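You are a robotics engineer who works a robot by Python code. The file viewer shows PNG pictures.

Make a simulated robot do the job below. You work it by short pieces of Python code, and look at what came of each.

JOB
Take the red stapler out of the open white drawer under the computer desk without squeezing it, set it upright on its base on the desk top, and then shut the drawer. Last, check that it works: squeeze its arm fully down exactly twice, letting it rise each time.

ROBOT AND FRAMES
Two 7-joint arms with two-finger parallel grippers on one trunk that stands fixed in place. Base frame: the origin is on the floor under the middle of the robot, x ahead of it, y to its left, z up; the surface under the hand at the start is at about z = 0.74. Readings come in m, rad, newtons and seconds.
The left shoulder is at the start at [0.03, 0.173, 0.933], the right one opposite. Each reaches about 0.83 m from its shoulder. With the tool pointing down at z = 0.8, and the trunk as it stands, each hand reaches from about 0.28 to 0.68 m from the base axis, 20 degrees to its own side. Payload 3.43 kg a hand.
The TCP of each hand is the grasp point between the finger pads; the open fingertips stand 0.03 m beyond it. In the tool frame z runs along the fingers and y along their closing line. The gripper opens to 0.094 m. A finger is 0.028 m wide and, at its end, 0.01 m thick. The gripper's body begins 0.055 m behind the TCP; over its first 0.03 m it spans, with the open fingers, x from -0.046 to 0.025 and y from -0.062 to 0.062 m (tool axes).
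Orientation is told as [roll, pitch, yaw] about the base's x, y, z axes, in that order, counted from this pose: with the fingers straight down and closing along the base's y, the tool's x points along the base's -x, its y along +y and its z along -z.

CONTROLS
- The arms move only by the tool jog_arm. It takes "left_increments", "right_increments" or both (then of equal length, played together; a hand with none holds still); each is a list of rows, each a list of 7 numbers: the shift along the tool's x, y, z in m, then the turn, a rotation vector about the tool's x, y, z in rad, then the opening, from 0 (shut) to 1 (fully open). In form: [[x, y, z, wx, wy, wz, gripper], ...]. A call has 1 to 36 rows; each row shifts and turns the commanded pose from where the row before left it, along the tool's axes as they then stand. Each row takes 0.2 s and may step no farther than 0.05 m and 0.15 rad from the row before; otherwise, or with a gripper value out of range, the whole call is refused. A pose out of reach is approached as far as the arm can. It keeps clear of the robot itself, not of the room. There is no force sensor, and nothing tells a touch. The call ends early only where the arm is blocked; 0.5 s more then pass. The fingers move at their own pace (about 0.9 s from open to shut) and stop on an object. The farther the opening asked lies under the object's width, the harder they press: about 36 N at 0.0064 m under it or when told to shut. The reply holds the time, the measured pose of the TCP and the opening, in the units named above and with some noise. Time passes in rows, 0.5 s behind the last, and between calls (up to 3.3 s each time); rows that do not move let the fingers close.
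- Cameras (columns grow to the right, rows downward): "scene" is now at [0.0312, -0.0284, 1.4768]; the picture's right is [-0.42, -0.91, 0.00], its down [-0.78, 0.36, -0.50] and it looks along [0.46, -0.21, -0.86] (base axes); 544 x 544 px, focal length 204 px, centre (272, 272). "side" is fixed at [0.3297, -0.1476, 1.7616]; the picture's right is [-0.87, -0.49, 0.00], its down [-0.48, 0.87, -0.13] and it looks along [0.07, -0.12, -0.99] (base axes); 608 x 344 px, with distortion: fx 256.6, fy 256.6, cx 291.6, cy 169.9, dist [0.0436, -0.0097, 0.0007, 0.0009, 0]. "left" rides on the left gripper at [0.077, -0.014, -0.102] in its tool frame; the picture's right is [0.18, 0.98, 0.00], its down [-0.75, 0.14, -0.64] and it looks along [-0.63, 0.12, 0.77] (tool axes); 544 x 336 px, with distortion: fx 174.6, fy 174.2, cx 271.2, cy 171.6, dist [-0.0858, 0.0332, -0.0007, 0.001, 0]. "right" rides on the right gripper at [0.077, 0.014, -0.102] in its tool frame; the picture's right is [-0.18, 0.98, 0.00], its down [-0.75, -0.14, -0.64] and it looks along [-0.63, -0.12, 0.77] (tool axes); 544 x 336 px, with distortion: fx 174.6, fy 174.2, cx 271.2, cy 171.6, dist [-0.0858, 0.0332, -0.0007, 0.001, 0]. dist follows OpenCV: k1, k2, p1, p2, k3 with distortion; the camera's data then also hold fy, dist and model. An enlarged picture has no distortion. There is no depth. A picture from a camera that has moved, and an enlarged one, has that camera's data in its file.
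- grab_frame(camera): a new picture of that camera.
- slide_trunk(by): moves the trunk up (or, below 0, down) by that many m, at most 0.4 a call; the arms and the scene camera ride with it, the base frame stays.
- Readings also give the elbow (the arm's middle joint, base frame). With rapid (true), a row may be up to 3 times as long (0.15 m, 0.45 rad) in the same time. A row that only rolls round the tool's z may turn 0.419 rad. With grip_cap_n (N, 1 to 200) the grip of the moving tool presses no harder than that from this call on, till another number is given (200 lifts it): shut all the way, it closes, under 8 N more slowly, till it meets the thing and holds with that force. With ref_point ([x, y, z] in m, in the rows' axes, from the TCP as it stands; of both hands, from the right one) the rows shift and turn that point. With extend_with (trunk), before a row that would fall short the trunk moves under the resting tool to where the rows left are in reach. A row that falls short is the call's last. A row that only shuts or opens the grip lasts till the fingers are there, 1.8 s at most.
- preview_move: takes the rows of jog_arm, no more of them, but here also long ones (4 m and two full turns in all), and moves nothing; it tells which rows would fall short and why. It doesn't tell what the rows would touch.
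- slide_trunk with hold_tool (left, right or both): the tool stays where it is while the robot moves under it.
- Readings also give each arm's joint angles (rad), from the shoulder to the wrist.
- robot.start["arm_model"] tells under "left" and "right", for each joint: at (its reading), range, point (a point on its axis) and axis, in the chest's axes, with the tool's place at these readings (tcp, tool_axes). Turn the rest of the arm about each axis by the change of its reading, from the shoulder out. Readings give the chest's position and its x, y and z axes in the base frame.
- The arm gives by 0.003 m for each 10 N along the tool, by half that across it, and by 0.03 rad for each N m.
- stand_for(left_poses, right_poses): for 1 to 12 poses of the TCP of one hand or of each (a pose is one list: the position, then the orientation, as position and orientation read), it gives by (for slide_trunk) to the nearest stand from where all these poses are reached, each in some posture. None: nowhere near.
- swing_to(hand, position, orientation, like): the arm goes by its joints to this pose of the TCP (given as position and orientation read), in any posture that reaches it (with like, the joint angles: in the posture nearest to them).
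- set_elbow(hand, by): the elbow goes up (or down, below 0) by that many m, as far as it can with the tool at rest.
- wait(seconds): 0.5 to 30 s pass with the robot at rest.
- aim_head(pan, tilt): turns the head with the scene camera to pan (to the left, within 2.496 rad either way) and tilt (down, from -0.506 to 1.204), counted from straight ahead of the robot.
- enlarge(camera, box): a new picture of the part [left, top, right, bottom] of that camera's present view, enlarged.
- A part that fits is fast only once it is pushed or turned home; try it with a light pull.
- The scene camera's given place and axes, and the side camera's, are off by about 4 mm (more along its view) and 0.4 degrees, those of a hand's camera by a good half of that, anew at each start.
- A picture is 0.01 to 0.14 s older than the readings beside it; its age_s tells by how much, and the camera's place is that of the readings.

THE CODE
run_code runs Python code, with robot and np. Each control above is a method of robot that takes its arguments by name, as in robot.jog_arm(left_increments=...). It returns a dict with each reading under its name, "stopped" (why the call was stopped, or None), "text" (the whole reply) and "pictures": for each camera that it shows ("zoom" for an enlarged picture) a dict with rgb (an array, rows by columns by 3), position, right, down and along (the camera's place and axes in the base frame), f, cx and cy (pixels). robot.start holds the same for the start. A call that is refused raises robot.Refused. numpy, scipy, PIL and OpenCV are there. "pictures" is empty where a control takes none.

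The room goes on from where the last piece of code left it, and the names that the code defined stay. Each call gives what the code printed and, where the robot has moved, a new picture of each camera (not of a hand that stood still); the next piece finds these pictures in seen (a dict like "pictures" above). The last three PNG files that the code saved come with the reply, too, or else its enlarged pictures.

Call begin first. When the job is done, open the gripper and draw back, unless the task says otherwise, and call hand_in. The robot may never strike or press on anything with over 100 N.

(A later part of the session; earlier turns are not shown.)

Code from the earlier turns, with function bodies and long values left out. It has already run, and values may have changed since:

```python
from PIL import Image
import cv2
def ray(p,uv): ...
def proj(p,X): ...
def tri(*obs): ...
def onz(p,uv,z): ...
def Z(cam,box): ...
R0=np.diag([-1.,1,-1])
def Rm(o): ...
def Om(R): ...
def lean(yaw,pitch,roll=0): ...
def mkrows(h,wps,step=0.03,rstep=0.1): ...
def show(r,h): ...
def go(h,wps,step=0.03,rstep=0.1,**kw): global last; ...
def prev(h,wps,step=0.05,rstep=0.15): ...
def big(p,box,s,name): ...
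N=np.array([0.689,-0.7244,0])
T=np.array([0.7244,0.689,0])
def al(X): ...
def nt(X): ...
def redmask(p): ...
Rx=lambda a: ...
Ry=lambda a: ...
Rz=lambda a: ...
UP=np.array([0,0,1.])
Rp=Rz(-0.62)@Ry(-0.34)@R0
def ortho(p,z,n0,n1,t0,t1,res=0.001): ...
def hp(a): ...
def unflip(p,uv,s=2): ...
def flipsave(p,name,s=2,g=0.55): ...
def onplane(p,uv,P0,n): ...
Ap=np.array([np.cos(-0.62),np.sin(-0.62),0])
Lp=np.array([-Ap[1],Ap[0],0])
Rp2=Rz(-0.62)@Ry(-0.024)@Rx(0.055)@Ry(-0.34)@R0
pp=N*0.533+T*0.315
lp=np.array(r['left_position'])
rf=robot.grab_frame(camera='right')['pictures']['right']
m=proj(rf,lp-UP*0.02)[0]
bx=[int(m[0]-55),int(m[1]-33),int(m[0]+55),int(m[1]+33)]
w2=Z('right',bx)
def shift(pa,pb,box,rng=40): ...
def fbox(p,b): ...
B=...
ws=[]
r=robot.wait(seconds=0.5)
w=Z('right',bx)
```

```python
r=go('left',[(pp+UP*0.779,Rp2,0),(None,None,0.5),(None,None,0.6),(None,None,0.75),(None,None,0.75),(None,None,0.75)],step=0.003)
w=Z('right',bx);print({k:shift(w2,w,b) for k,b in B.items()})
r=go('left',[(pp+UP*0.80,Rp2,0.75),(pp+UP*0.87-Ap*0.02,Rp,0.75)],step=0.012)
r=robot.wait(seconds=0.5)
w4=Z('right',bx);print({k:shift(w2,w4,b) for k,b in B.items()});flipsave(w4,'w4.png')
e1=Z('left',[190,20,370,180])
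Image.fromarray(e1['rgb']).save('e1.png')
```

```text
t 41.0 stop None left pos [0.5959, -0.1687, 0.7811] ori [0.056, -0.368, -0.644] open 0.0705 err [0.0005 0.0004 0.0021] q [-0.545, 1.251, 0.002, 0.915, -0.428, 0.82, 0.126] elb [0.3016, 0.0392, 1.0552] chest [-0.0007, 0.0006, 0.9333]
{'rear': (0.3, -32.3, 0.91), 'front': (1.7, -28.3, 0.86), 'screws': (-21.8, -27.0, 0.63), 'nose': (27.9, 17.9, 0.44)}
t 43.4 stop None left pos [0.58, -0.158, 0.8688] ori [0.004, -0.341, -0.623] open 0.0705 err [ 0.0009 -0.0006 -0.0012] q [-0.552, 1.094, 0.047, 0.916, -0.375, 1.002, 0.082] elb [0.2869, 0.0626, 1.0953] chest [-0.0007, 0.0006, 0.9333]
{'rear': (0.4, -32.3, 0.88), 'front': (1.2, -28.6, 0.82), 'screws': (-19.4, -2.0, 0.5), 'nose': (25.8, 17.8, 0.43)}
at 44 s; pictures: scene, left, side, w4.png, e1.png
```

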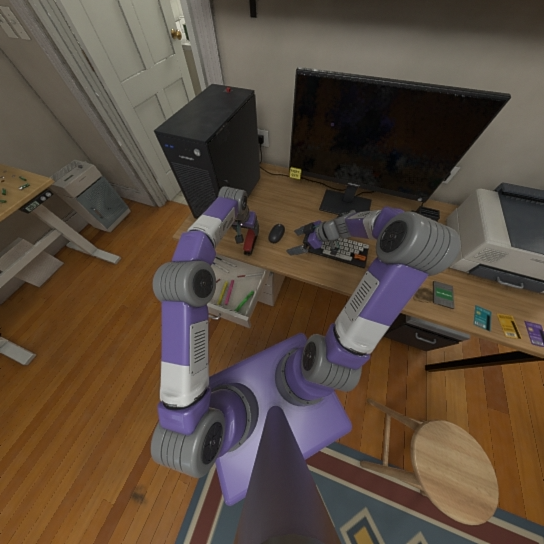

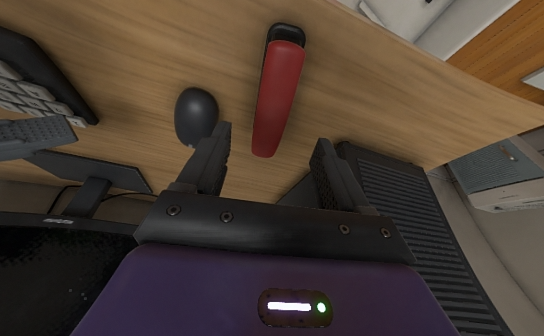

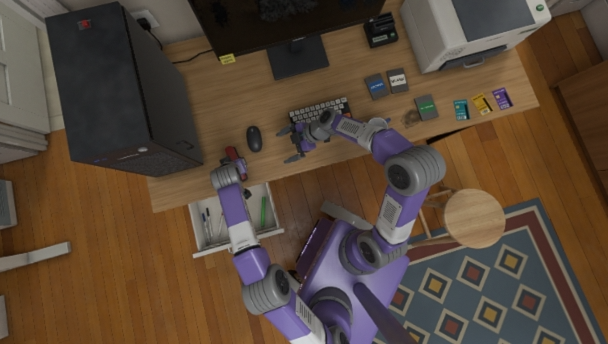

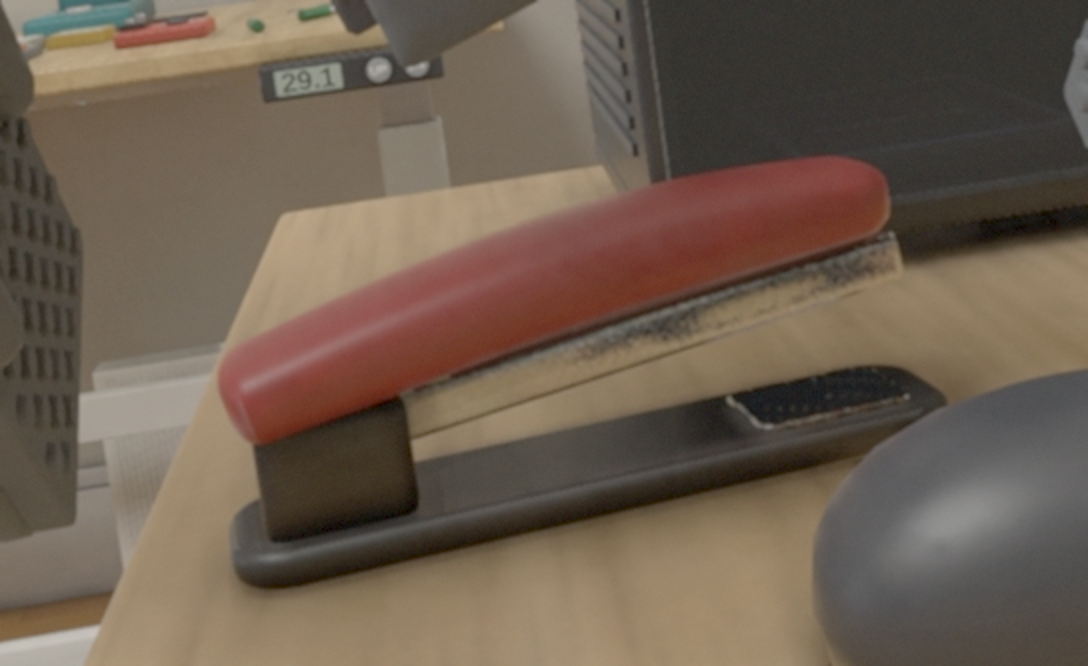

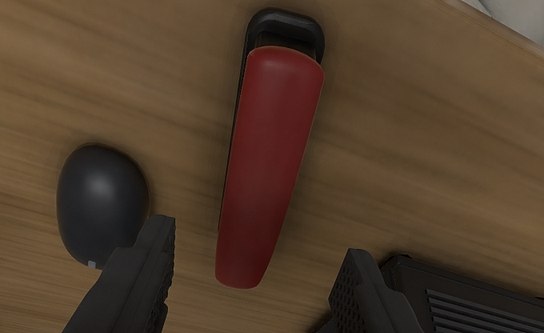

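```python
hN=np.arctan2(N[1],N[0]);print(hN)
def P3(n,t,z): return N*n+T*t+UP*z
Rd=lean(hN,-0.7)
prev('left',[(P3(0.3,0.39,0.87),lean(hN,-0.4),1.0),(P3(0.16,0.39,0.76),lean(hN,-0.4),1.0),(P3(0.11,0.39,0.62),Rd,1.0),(P3(0.45,0.39,0.60),Rd,1.0)])
r=go('left',[(P3(0.3,0.39,0.87),lean(hN,-0.4),1.0),(P3(0.16,0.39,0.76),lean(hN,-0.4),1.0)],step=0.025,rstep=0.06)
r=robot.wait(seconds=0.7);g1=robot.grab_frame(camera='left')['pictures']['left']
```

```text
-0.8104389166355077
19 every row is in reach
t 48.0 stop None left pos [0.3924, 0.1531, 0.7602] ori [-0.001, -0.402, -0.81] open 0.0933 err [-0.0004  0.0003  0.0002] q [0.204, 0.389, 0.119, 2.33, -0.428, 0.162, -0.546] elb [0.182, 0.2942, 1.19] chest [-0.0007, 0.0004, 0.9334]
at 49 s; pictures: scene, left, side
```

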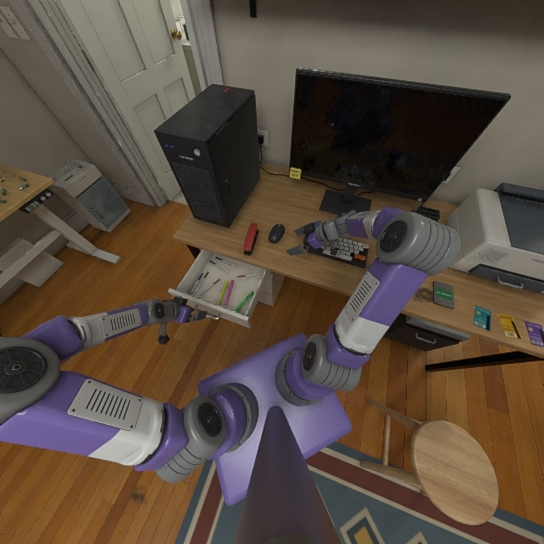

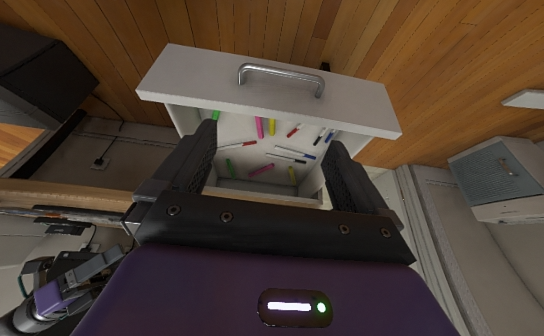

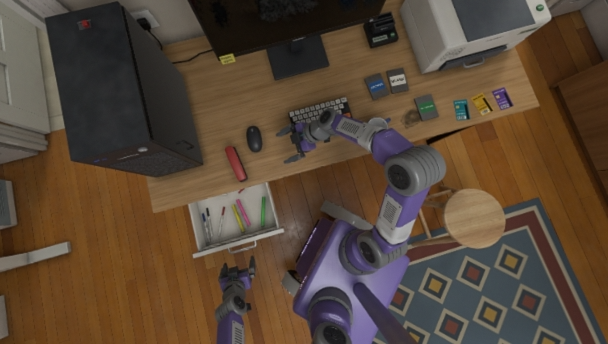

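```python
gz1=Z('left',[130,30,410,200])
r=go('left',[(P3(0.11,0.39,0.66),Rd,1.0)],step=0.02,rstep=0.06)
r=robot.wait(seconds=0.7);g2=robot.grab_frame(camera='left')['pictures']['left']
gz2=Z('left',[130,60,410,230])
gz3=Z('left',[200,130,340,215])
```

```text
t 50.3 stop None left pos [0.3582, 0.1895, 0.6622] ori [0.002, -0.702, -0.814] open 0.0933 err [-0.0001  0.0005  0.0022] q [0.812, 0.71, 0.281, 2.421, -0.764, -0.34, -0.749] elb [0.1991, 0.4058, 1.0872] chest [-0.0007, 0.0005, 0.9334]
at 51 s; pictures: scene, left, side, 159_zoom.png, 163_zoom.png, 164_zoom.png
```

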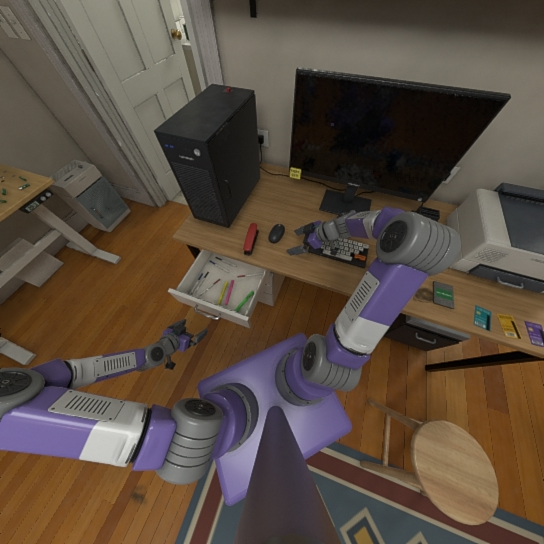

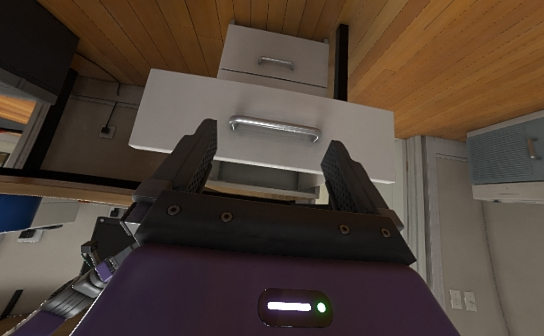

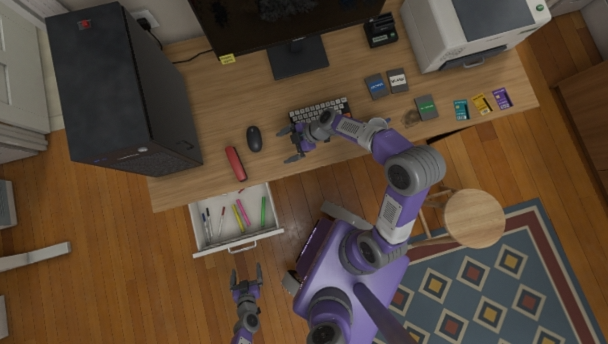

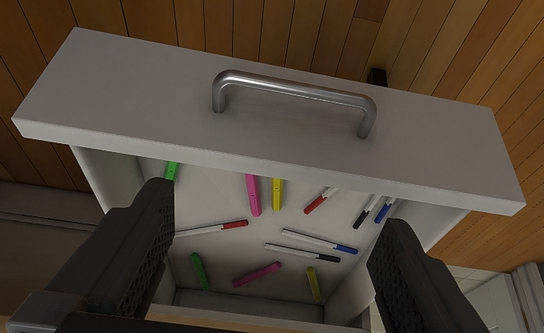

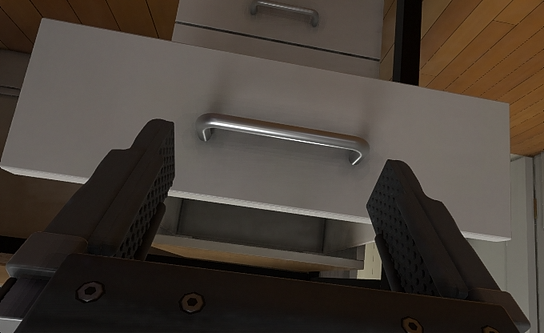

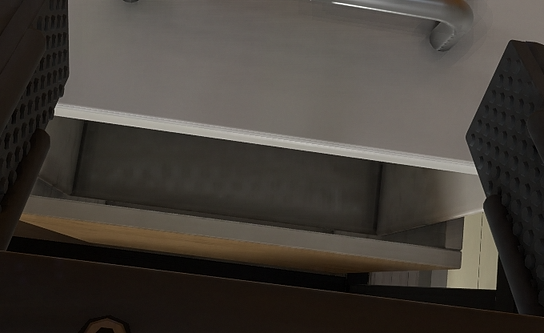

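```python
for k,(u1,u2) in {'bot right':((75,27),(42,18)),'bot left':((492,108),(509,104)),'top right':((11,119),(0,166)),'top left':((526,203),(511,238)),'handle foot r':((219,108),(205,136)),'handle foot l':((363,135),(356,161)),'handle mid':((297,87),(282,128))}.items():
    X,e=tri((gz1,u1),(gz2,u2));print(k,nt(X),e)
cz=Z('scene',[235,255,305,325])
sz=Z('side',[170,160,300,270])
print('lower drawer handle etc', [nt(onplane(gz2,uv,T*0.595,T)) for uv in((380,62),(364,268))])
```

```text
bot right [0.2276 0.207  0.5166] [0.0001 0.0001]
bot left [0.2172 0.5988 0.5165] [0.0007 0.0007]
top right [0.2299 0.2052 0.6364] [0.0007 0.0007]
top left [0.2181 0.5991 0.636 ] [0.0002 0.0002]
handle foot r [0.2215 0.3434 0.5918] [0.0003 0.0003]
handle foot l [0.2189 0.4626 0.5923] [0.0003 0.0003]
handle mid [0.1942 0.3992 0.5879] [0.0009 0.0009]
lower drawer handle etc [array([0.4888, 0.5947, 0.2807]), array([0.4972, 0.5947, 0.6577])]
at 51 s; pictures: 166_zoom.png, 167_zoom.png
```

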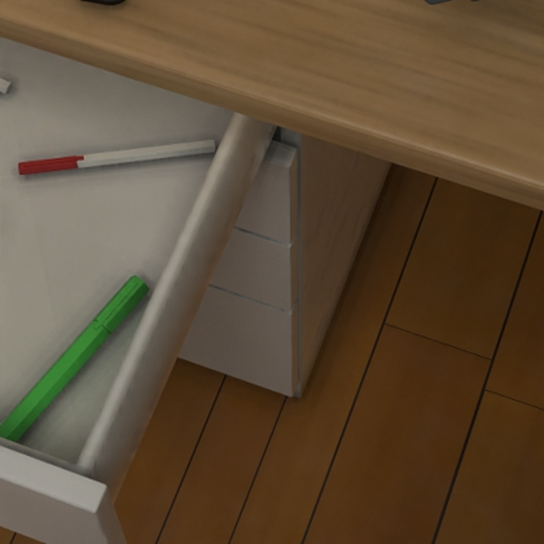

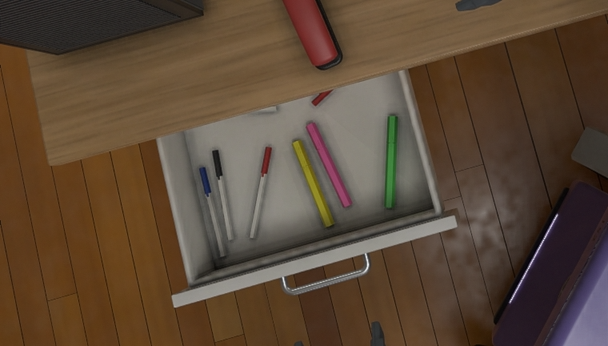

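```python
N2=N+0.028*T;N2/=np.linalg.norm(N2);T2=np.array([-N2[1],N2[0],0]);h2=np.arctan2(N2[1],N2[0])
F0=P3(0.2225,0.402,0.552)   # point on the front face
Rq=lean(h2,-1.2)
tipoff=Rq@np.array([-0.014,0,0.03])
def push(s): return F0+N2*s-tipoff
print(push(0),push(0.275))
prev('left',[(push(-0.06)+UP*0.04,Rq,0),(push(-0.03),Rq,0),(push(0.29),Rq,0)])
r=go('left',[(push(-0.06)+UP*0.04,Rq,0),(push(-0.03),Rq,0)],step=0.015,rstep=0.06)
r=robot.wait(seconds=0.5);show(r,'left')
```

```text
[0.4211 0.1391 0.5498] [ 0.6161 -0.0548  0.5498]
12 every row is in reach
t 54.0 stop None left pos [0.3991, 0.1604, 0.5493] ori [0.016, -1.199, -0.797] open 0.0101 err [-0.0007  0.0002 -0.0005] q [1.138, 1.368, 0.377, 1.962, -1.501, -0.593, -0.532] elb [0.1773, 0.4543, 0.8634] chest [0.0009, -0.0003, 0.9317]
t 54.6 stop None left pos [0.3989, 0.1599, 0.5492] ori [0.015, -1.2, -0.795] open 0.0001 err [-0.0009 -0.0003 -0.0006] q [1.138, 1.368, 0.377, 1.962, -1.499, -0.593, -0.534] elb [0.1773, 0.4543, 0.8634] chest [0.001, -0.0003, 0.9317]
at 55 s; pictures: scene, left, side
```

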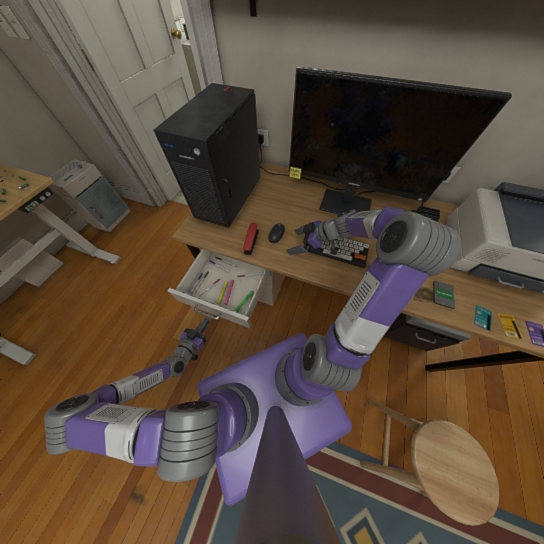

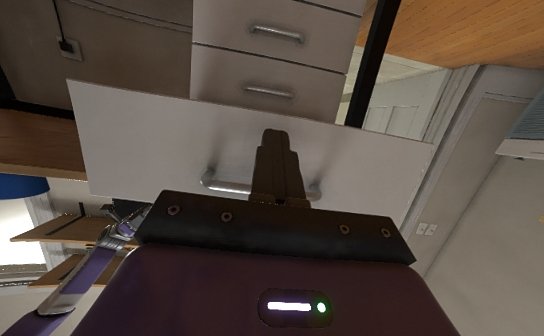

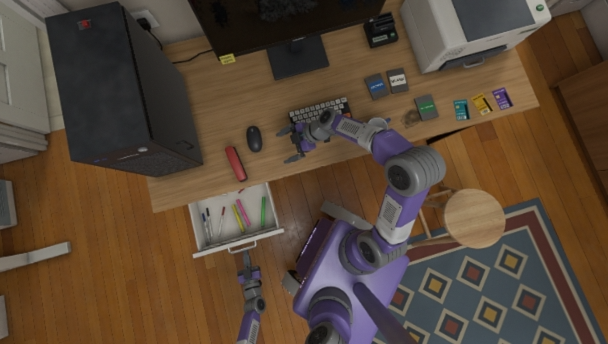

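```python
g3=seen['left']
r=go('left',[(push(0.0),Rq,0),(push(0.02),Rq,0)],step=0.005)
r=go('left',[(push(0.20),Rq,0)],step=0.008)
r=robot.wait(seconds=0.5);show(r,'left')
print('s',(np.array(r['left_position'])-push(0))@N2)
g4=robot.grab_frame(camera='left')['pictures']['left']
cz=Z('scene',[190,235,290,335])
```

```text
t 56.9 stop None left pos [0.4369, 0.1256, 0.5504] ori [0.009, -1.2, -0.796] open 0.0001 err [0.0016 0.0006 0.0006] q [1.038, 1.428, 0.436, 1.908, -1.342, -0.553, -0.616] elb [0.2053, 0.4306, 0.8487] chest [0.0009, -0.0003, 0.9316]
t 62.0 stop None left pos [0.5636, 0.0003, 0.5508] ori [0.01, -1.197, -0.795] open 0.0001 err [0.0007 0.0022 0.001 ] q [0.639, 1.651, 0.586, 1.482, -1.054, -0.421, -0.649] elb [0.2975, 0.3198, 0.8232] chest [0.0007, 0.0004, 0.9336]
t 62.5 stop None left pos [0.5639, 0.0005, 0.5513] ori [0.013, -1.198, -0.795] open 0.0001 err [0.001  0.0024 0.0015] q [0.639, 1.651, 0.586, 1.482, -1.052, -0.421, -0.649] elb [0.2975, 0.3198, 0.8232] chest [0.0007, 0.0003, 0.9336]
s 0.19899125878826374
at 62 s; pictures: scene, left, side, 176_zoom.png
```

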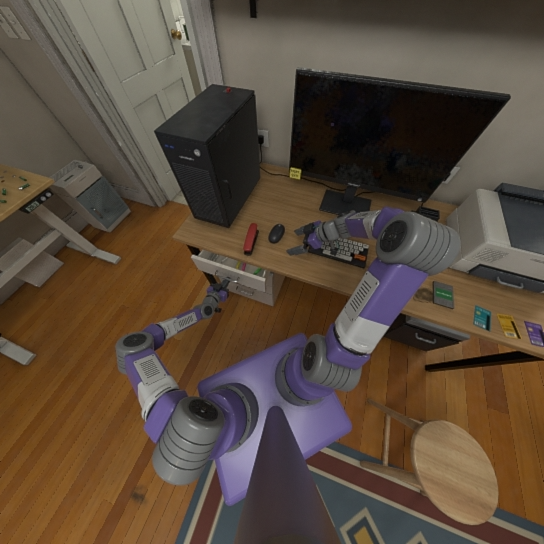

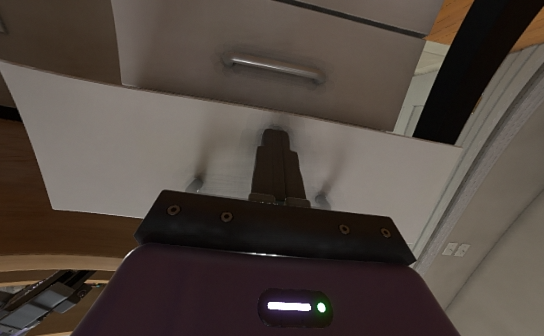

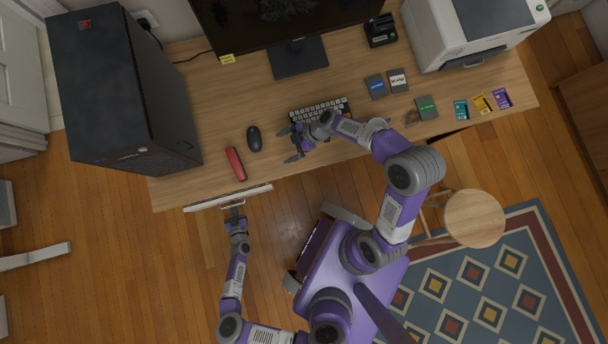

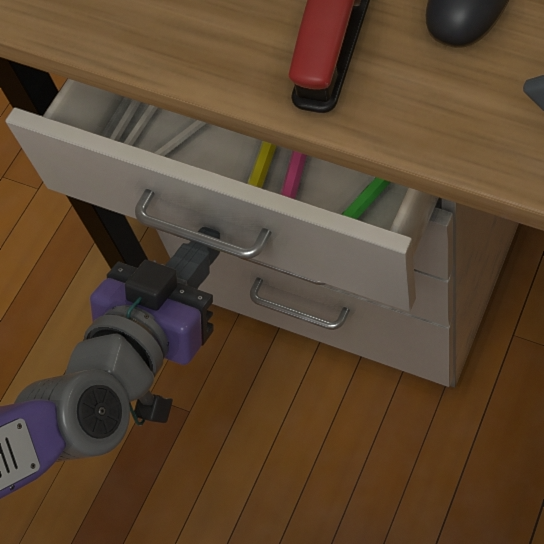

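```python
for k,(u3,u4) in {'handle mid':((269,91),(275,68)),'gap left end':((346,74),(426,37))}.items():
    X,e=tri((g3,u3),(g4,u4));print(k,nt(X),e,'s',(X-F0)@N2)
r=go('left',[(push(0.255),Rq,0)],step=0.006)
r=robot.wait(seconds=0.5)
print('s',(np.array(r['left_position'])-push(0))@N2)
cz=Z('scene',[190,235,290,335])
```

```text
handle mid [0.4947 0.4097 0.4619] [0.0004 0.0004] s 0.27249292235603534
gap left end [0.5106 0.6003 0.3823] [0.0002 0.0002] s 0.2937246185973787
t 64.8 stop None left pos [0.601, -0.0401, 0.5497] ori [0.013, -1.2, -0.795] open 0.0001 err [-0.0009  0.0006 -0.0001] q [0.517, 1.74, 0.646, 1.276, -1.089, -0.346, -0.571] elb [0.3137, 0.2753, 0.8132] chest [0.0006, 0.0004, 0.9336]
s 0.2539964122926693
at 65 s; pictures: scene, left, side, 180_zoom.png
```

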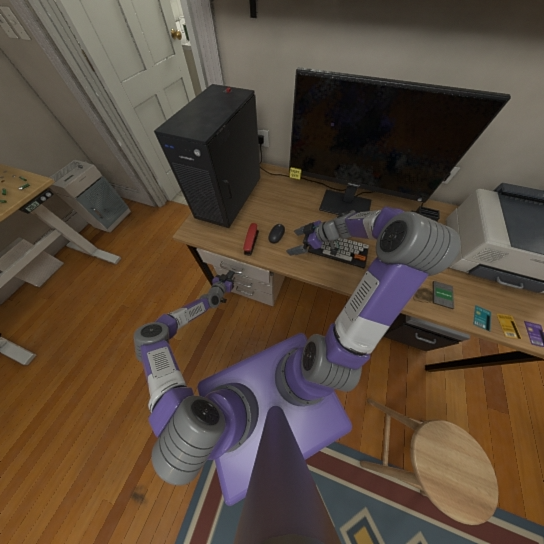

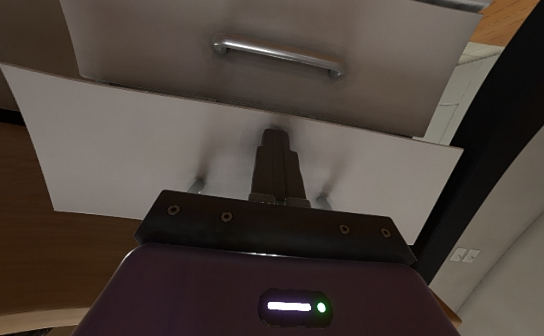

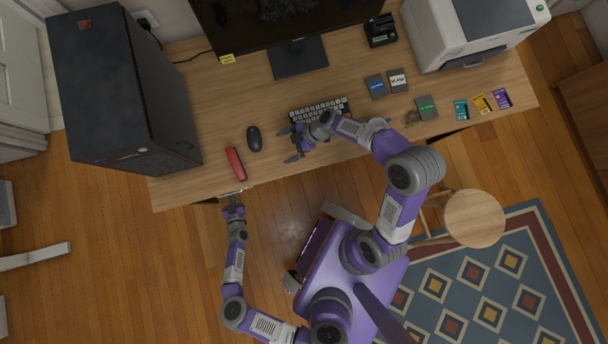

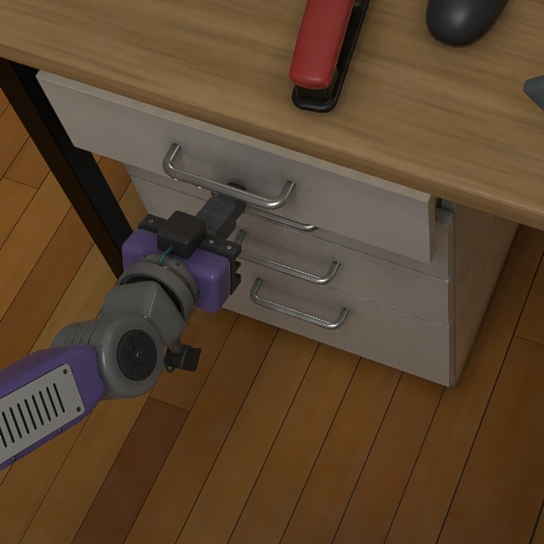

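```python
prev('left',[(push(0.31),Rq,0)])
r=go('left',[(push(0.286),Rq,0)],step=0.005)
for s in np.arange(0.289,0.312,0.003):
    r=go('left',[(push(s),Rq,0),(None,None,0)],step=0.005)
    sm=(np.array(r['left_position'])-push(0))@N2
    print('cmd',round(s,4),'meas',round(sm,4),'lag',round(s-sm,4))
    if s-sm>0.005 or r['stopped']: break
cz=Z('scene',[190,235,290,335])
```

```text
2 every row is in reach
t 66.9 stop None left pos [0.6248, -0.0631, 0.5488] ori [0.013, -1.199, -0.795] open 0.0001 err [ 0.0009 -0.0006 -0.001 ] q [0.447, 1.808, 0.709, 1.122, -1.204, -0.274, -0.456] elb [0.3177, 0.2428, 0.7999] chest [0.0007, 0.0003, 0.9336]
t 67.4 stop None left pos [0.627, -0.0645, 0.5485] ori [0.013, -1.197, -0.799] open 0.0001 err [ 0.001   0.0002 -0.0013] q [0.436, 1.813, 0.716, 1.105, -1.216, -0.267, -0.443] elb [0.3178, 0.2418, 0.7998] chest [0.0007, 0.0003, 0.9336]
cmd 0.289 meas 0.2896 lag -0.0006
t 67.9 stop None left pos [0.6283, -0.0669, 0.5497] ori [0.013, -1.199, -0.796] open 0.0001 err [ 0.0001 -0.0001 -0.0001] q [0.433, 1.817, 0.719, 1.096, -1.223, -0.265, -0.435] elb [0.3184, 0.2397, 0.7989] chest [0.0007, 0.0004, 0.9336]
cmd 0.292 meas 0.2922 lag -0.0002
t 68.5 stop None left pos [0.6309, -0.0676, 0.55] ori [0.012, -1.198, -0.795] open 0.0001 err [0.0006 0.0013 0.0002] q [0.435, 1.829, 0.744, 1.082, -1.243, -0.246, -0.438] elb [0.3183, 0.2345, 0.7968] chest [0.0003, 0.0001, 0.9333]
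cmd 0.295 meas 0.2945 lag 0.0005
t 69.1 stop None left pos [0.6314, -0.0701, 0.5511] ori [0.013, -1.199, -0.798] open 0.0001 err [-0.001   0.0009  0.0013] q [0.426, 1.838, 0.752, 1.065, -1.265, -0.237, -0.417] elb [0.3203, 0.2329, 0.794] chest [0.0003, 0.0, 0.9333]
cmd 0.298 meas 0.2966 lag 0.0014
t 69.5 stop None left pos [0.6354, -0.0728, 0.5487] ori [0.013, -1.201, -0.798] open 0.0001 err [ 0.0008  0.0003 -0.0011] q [0.419, 1.847, 0.759, 1.047, -1.286, -0.236, -0.398] elb [0.3175, 0.2293, 0.7919] chest [0.0003, 0.0001, 0.9333]
cmd 0.301 meas 0.3014 lag -0.0004
t 70.0 stop None left pos [0.6351, -0.0725, 0.5488] ori [0.011, -1.2, -0.796] open 0.0001 err [-0.0016  0.0027 -0.001 ] q [0.394, 1.833, 0.717, 1.037, -1.293, -0.26, -0.34] elb [0.3185, 0.2246, 0.7975] chest [-0.0002, 0.0003, 0.9328]
cmd 0.304 meas 0.301 lag 0.003
t 70.5 stop None left pos [0.6352, -0.0724, 0.5488] ori [0.016, -1.201, -0.8] open 0.0001 err [-0.0036  0.005  -0.001 ] q [0.394, 1.833, 0.719, 1.031, -1.316, -0.257, -0.321] elb [0.3195, 0.2252, 0.7968] chest [-0.0013, 0.0007, 0.933]
cmd 0.307 meas 0.301 lag 0.006
at 71 s; pictures: scene, left, side, 191_zoom.png
```

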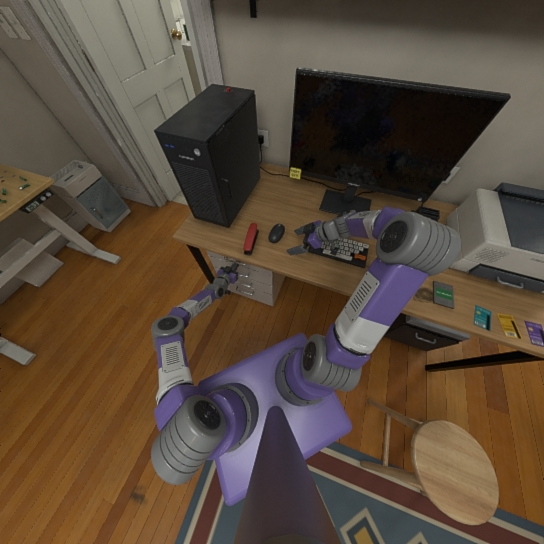

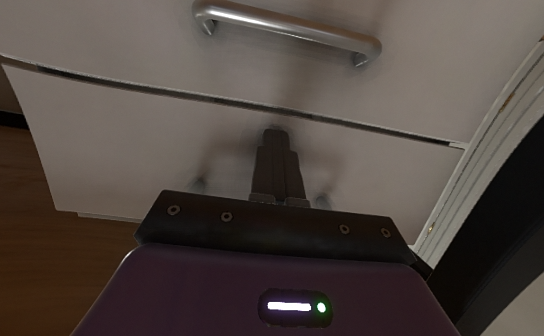

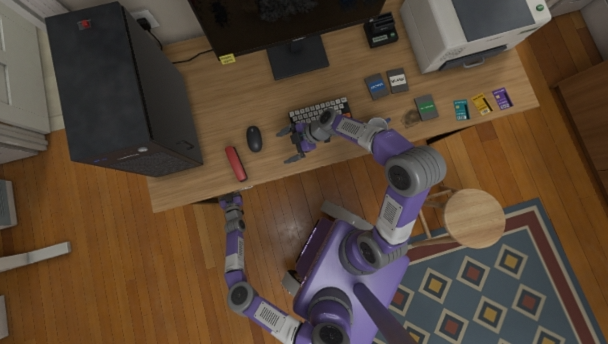

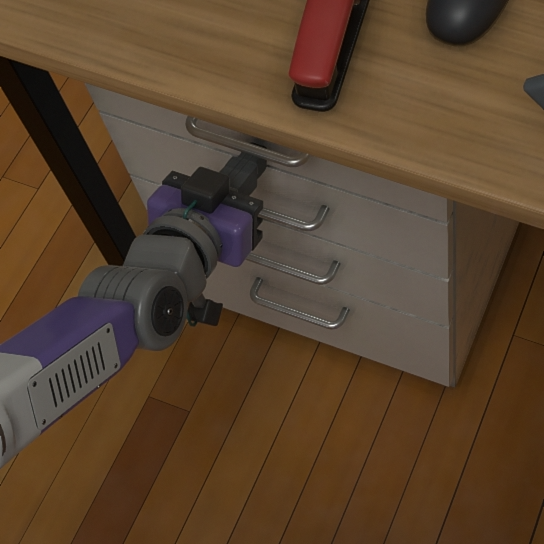

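```python
r=go('left',[(push(0.28),Rq,0),(push(0.10),Rq,0)],step=0.015)
r=robot.wait(seconds=0.5)
cz=Z('scene',[190,235,290,335])
rear=onz(e1,(288,47),0.7745);nose=onz(e1,(238,287),0.790)
print(rear,nose,np.arctan2(*(nose-rear)[1::-1]))
m=redmask(e1);c=max(cv2.findContours(m,cv2.RETR_EXTERNAL,cv2.CHAIN_APPROX_NONE)[0],key=len)[:,0]
G0=np.array([0.595,-0.1687,0])
def sa(X): return np.array([(X-G0)@Ap,(X-G0)@Lp,X[2]])
for a0,z in((-0.04,0.776),(0.0,0.782),(0.03,0.785),(0.06,0.788)):
    Q=np.array([sa(onz(e1,uv,z)) for uv in c.astype(float)]);k=abs(Q[:,0]-a0)<0.003
    print(a0,Q[k,1].min(),Q[k,1].max(),Q[:,0].max())
for uv in((700,178),(760,164),(820,156),(860,160),(888,200)):
    print(sa(onplane(w4,unflip(w4,uv),G0,Lp)))
print('mag nose bottom',sa(onplane(w4,unflip(w4,(902,272)),G0-Lp*0.011,Lp)),'anvil',sa(onplane(w4,unflip(w4,(908,396)),G0-Lp*0.012,Lp)))
Rs=lean(-0.62,-0.72)
C0=G0+Ap*0.061+UP*0.794
def tcp_for(C): return C-Rs@np.array([0.014,0,0.03])
prev('left',[(push(0.10)+UP*0.2,lean(-0.75,-0.9),0),(push(0.10)+UP*0.31,Rs,0),(tcp_for(C0+UP*0.04),Rs,0),(tcp_for(C0-UP*0.045+Ap*0.008),Rs,0)])
```

```text
t 73.8 stop None left pos [0.4906, 0.0692, 0.5499] ori [0.012, -1.2, -0.797] open 0.0001 err [-0.0014  0.0006  0.0001] q [0.831, 1.508, 0.463, 1.765, -1.148, -0.553, -0.654] elb [0.2595, 0.3858, 0.8441] chest [0.0005, -0.0, 0.9326]
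[ 0.5465 -0.1299  0.7745] [ 0.6676 -0.2158  0.79  ] -0.6168041884464427
-0.04 -0.013622609805247156 0.021991139224533673 0.1077842998854704
0.0 -0.014898012082664183 0.02261793849844009 0.09926394300305828
0.03 -0.015649855456284483 0.022348374145782304 0.09500376456185232
0.06 -0.01569673832713181 0.020609650338954302 0.09074358612064634
[ 0.0387 -0.      0.7973]
[ 0.0521 -0.      0.7978]
[ 0.0656 -0.      0.7971]
[ 0.0746 -0.      0.7947]
[ 0.0799 -0.      0.785 ]
mag nose bottom [ 0.0763 -0.011   0.7722] anvil [ 0.0739 -0.012   0.7463]
16 every row is in reach
at 74 s; pictures: scene, left, side, 195_zoom.png
```

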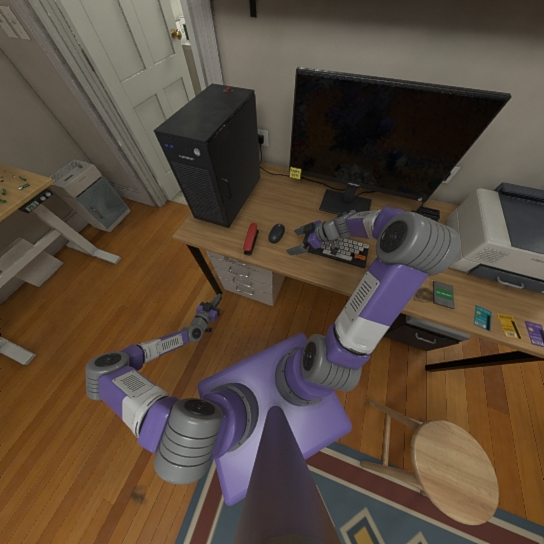

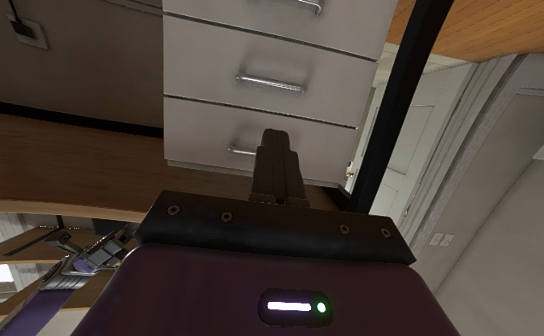

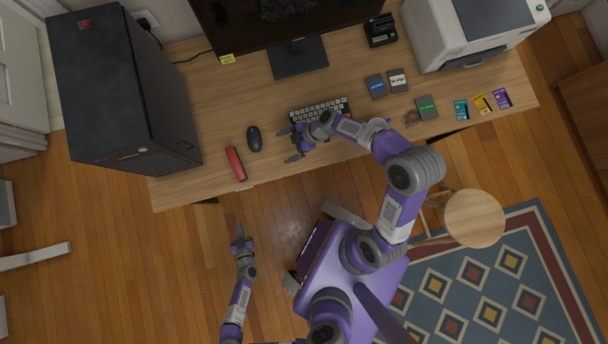

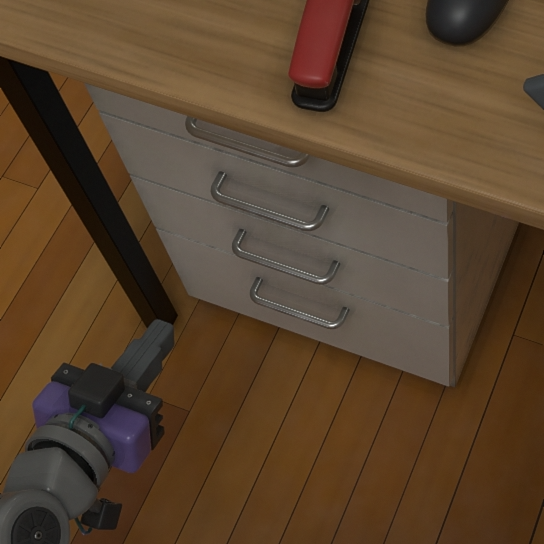

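```python
C0=G0+Ap*0.062+Lp*0.003+UP*0.797
r=go('left',[(push(0.10)+UP*0.2,lean(-0.75,-0.9),0),(push(0.10)+UP*0.32,Rs,0),(tcp_for(C0+UP*0.05),Rs,0),(tcp_for(C0+UP*0.025),Rs,0)],step=0.022,rstep=0.06)
r=robot.wait(seconds=0.7);show(r,'left')
def tipof(r): return np.array(r['left_position'])+Rm(r['left_orientation'])@[0.014,0,0.03]
print(sa(tipof(r)))
e2=Z('left',[190,20,370,180]);Image.fromarray(e2['rgb']).save('e2.png')
w5=Z('right',bx);flipsave(w5,'w5.png')
```

```text
t 81.2 stop None left pos [0.6406, -0.1942, 0.8505] ori [-0.002, -0.72, -0.619] open 0.0001 err [ 0.0009  0.0027 -0.0033] q [-0.679, 1.182, -0.323, 0.962, 0.131, 0.487, -0.19] elb [0.2808, 0.0308, 1.0826] chest [0.0004, 0.0001, 0.9325]
t 81.9 stop None left pos [0.6406, -0.1943, 0.8509] ori [-0.002, -0.72, -0.619] open 0.0001 err [ 0.0009  0.0026 -0.0029] q [-0.679, 1.18, -0.323, 0.962, 0.131, 0.487, -0.19] elb [0.2808, 0.0308, 1.0826] chest [0.0004, 0.0001, 0.9325]
[0.0612 0.0056 0.8191]
at 82 s; pictures: scene, left, side, e2.png, w5.png
```

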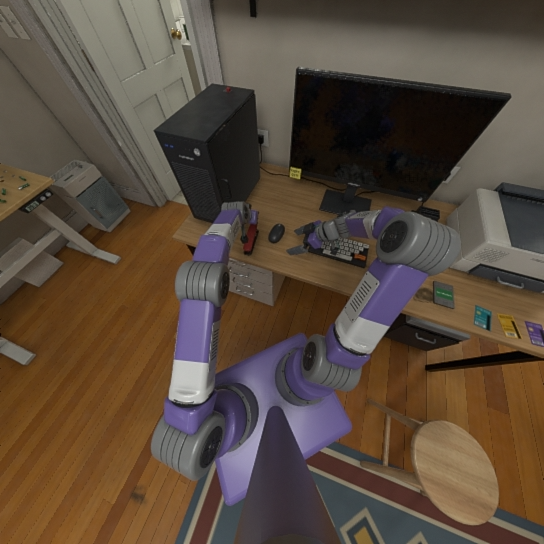

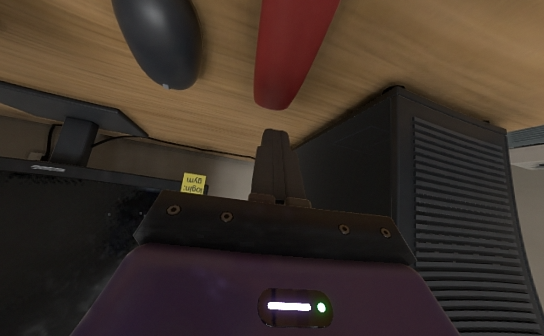

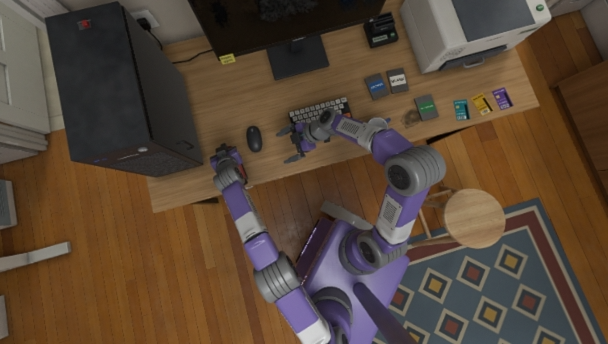

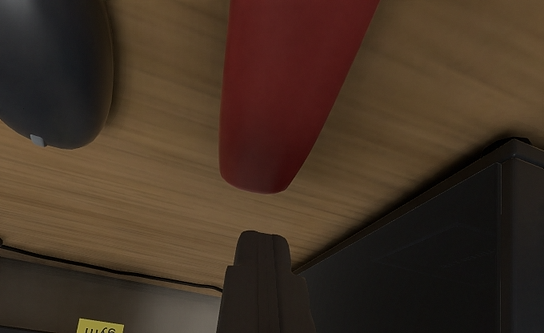

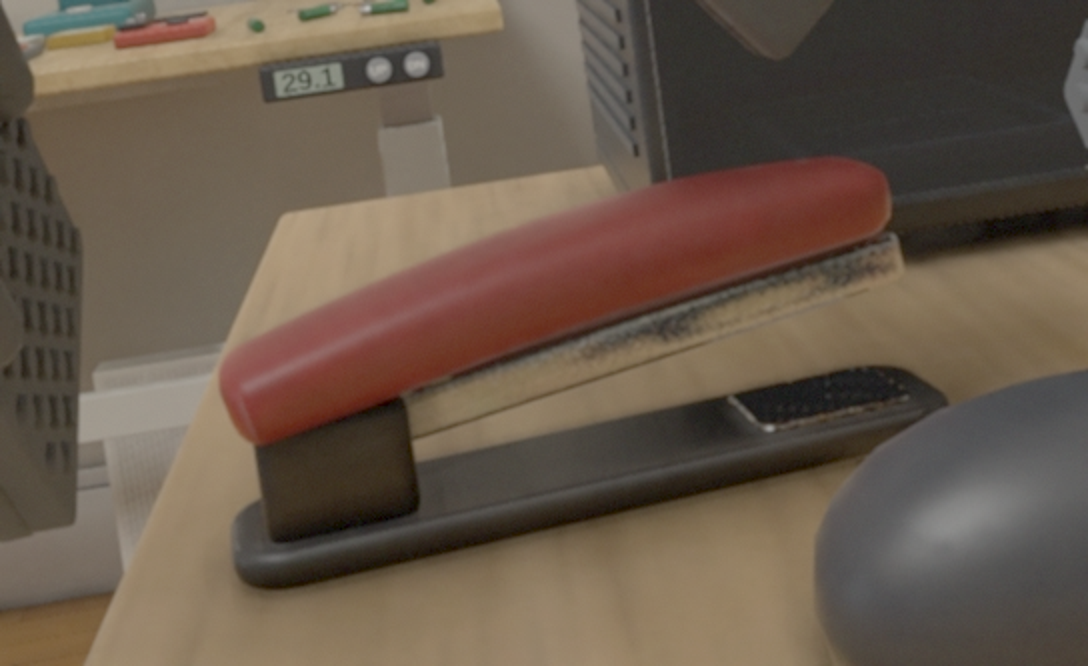

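```python
m=redmask(e2);c=max(cv2.findContours(m,cv2.RETR_EXTERNAL,cv2.CHAIN_APPROX_NONE)[0],key=len)[:,0]
for a0,z in((0.03,0.787),(0.06,0.790)):
    Q=np.array([sa(onz(e2,uv,z)) for uv in c.astype(float)]);k=abs(Q[:,0]-a0)<0.003
    print(a0,Q[k,1].min(),Q[k,1].max(),Q[:,0].max())
C0=G0+Ap*0.063+Lp*0.001+UP*0.797
def pr(d):
    fwd=0.17*np.clip(d,0,0.025)
    return tcp_for(C0-UP*d+Ap*fwd)
def rep(r,d):
    t=sa(tipof(r));c=sa(pr(d)+Rs@[0.014,0,0.03]);print('  d',d,'tip',t,'lag',t-c)
for d in (-0.008,0.004,0.012):
    r=go('left',[(pr(d),Rs,0),(None,None,0)],step=0.004);rep(r,d)
w6=Z('right',bx);flipsave(w6,'w6.png')
```

```text
0.03 -0.017577675994042617 0.020668527038231497 0.0943385785894702
0.06 -0.016893660854534327 0.018507377975638787 0.0889328712108591
t 83.2 stop None left pos [0.6401, -0.1991, 0.8373] ori [-0.002, -0.72, -0.619] open 0.0001 err [0.0008 0.     0.0005] q [-0.674, 1.211, -0.318, 0.958, 0.133, 0.459, -0.187] elb [0.2806, 0.0272, 1.0733] chest [0.0004, 0.0001, 0.9325]
  d -0.008 tip [0.0636 0.0014 0.8055] lag [0.0006 0.0004 0.0005]
t 84.3 stop None left pos [0.6403, -0.1999, 0.8254] ori [-0.002, -0.722, -0.619] open 0.0001 err [ 0.0004 -0.0004  0.0006] q [-0.667, 1.225, -0.312, 0.963, 0.133, 0.436, -0.19] elb [0.2852, 0.0229, 1.0735] chest [0.0003, 0.0001, 0.9325]
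  d 0.004 tip [0.0643 0.0009 0.7936] lag [ 0.0006 -0.0001  0.0006]
t 85.2 stop None left pos [0.6408, -0.2008, 0.8178] ori [-0.002, -0.722, -0.619] open 0.0001 err [-0.0002 -0.0005  0.001 ] q [-0.665, 1.241, -0.312, 0.962, 0.133, 0.422, -0.188] elb [0.2853, 0.0211, 1.065] chest [0.0002, 0.0002, 0.9325]
  d 0.012 tip [0.0652 0.0004 0.786 ] lag [ 0.0002 -0.0006  0.001 ]
at 85 s; pictures: scene, left, side, w6.png
```

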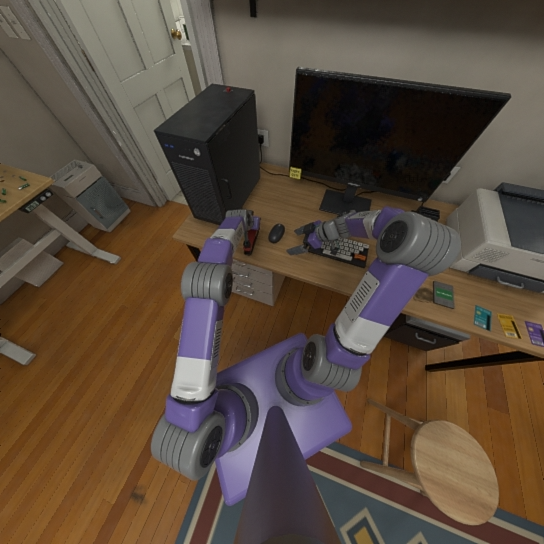

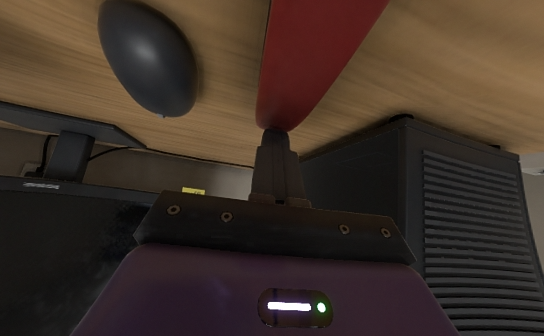

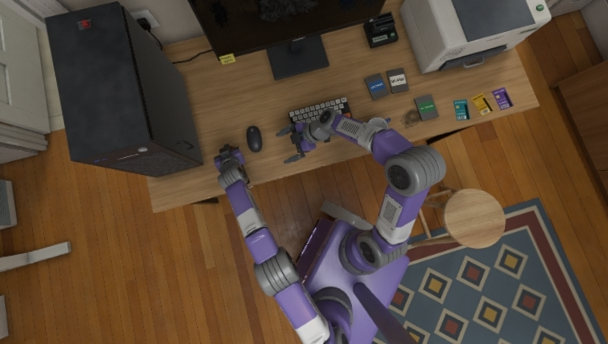

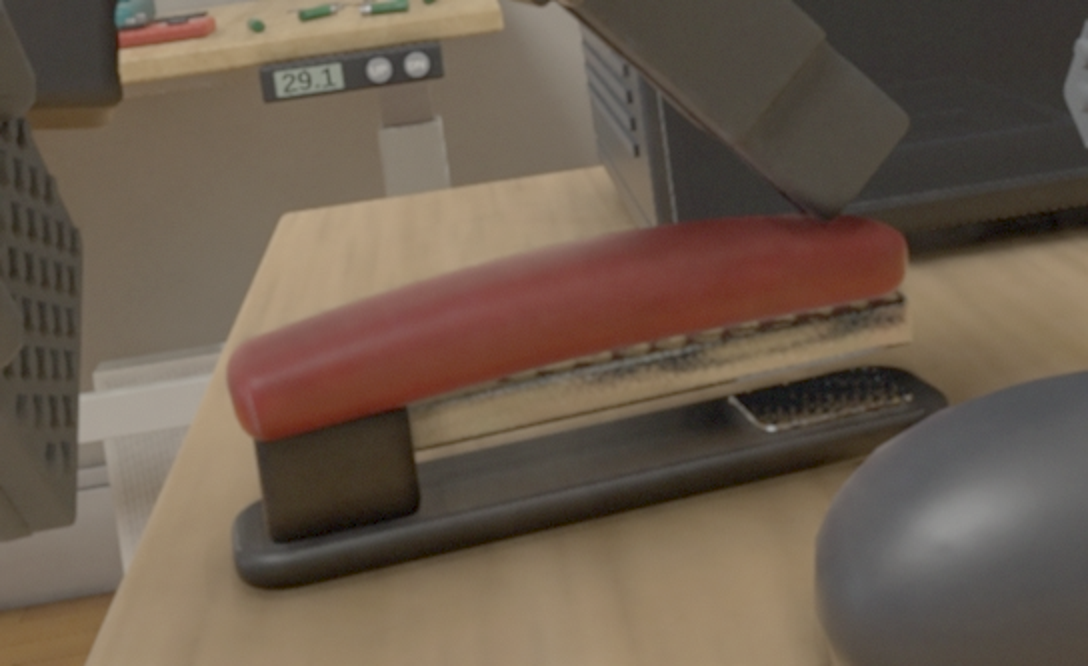

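```python
for d in (0.018,0.022,0.025,0.028,0.031):
    r=go('left',[(pr(d),Rs,0),(None,None,0)],step=0.003);rep(r,d)
    lag=tipof(r)[2]-(C0[2]-d)
    if lag>0.0045 or r['stopped']:break
w7=Z('right',bx);flipsave(w7,'w7.png')
nb=[bx[0]+2,bx[1]+18,bx[0]+52,bx[1]+50]
w7b=Z('right',nb);flipsave(w7b,'w7b.png')
```

```text
t 86.1 stop None left pos [0.6413, -0.2025, 0.8141] ori [-0.003, -0.722, -0.62] open 0.0001 err [-0.0005 -0.0016  0.0033] q [-0.66, 1.253, -0.309, 0.951, 0.133, 0.417, -0.19] elb [0.2867, 0.0252, 1.059] chest [0.0002, 0.0002, 0.9325]
  d 0.018 tip [ 0.0666 -0.0007  0.7823] lag [ 0.0006 -0.0017  0.0033]
t 86.9 stop None left pos [0.6436, -0.2021, 0.8116] ori [-0.002, -0.731, -0.621] open 0.0001 err [ 0.0012 -0.0008  0.0048] q [-0.656, 1.257, -0.307, 0.951, 0.133, 0.407, -0.192] elb [0.2877, 0.0221, 1.0594] chest [-0.0, 0.0002, 0.9326]
  d 0.022 tip [0.0686 0.001  0.7799] lag [ 0.0018 -0.      0.0049]
at 87 s; pictures: scene, left, side, w7.png, w7b.png
```

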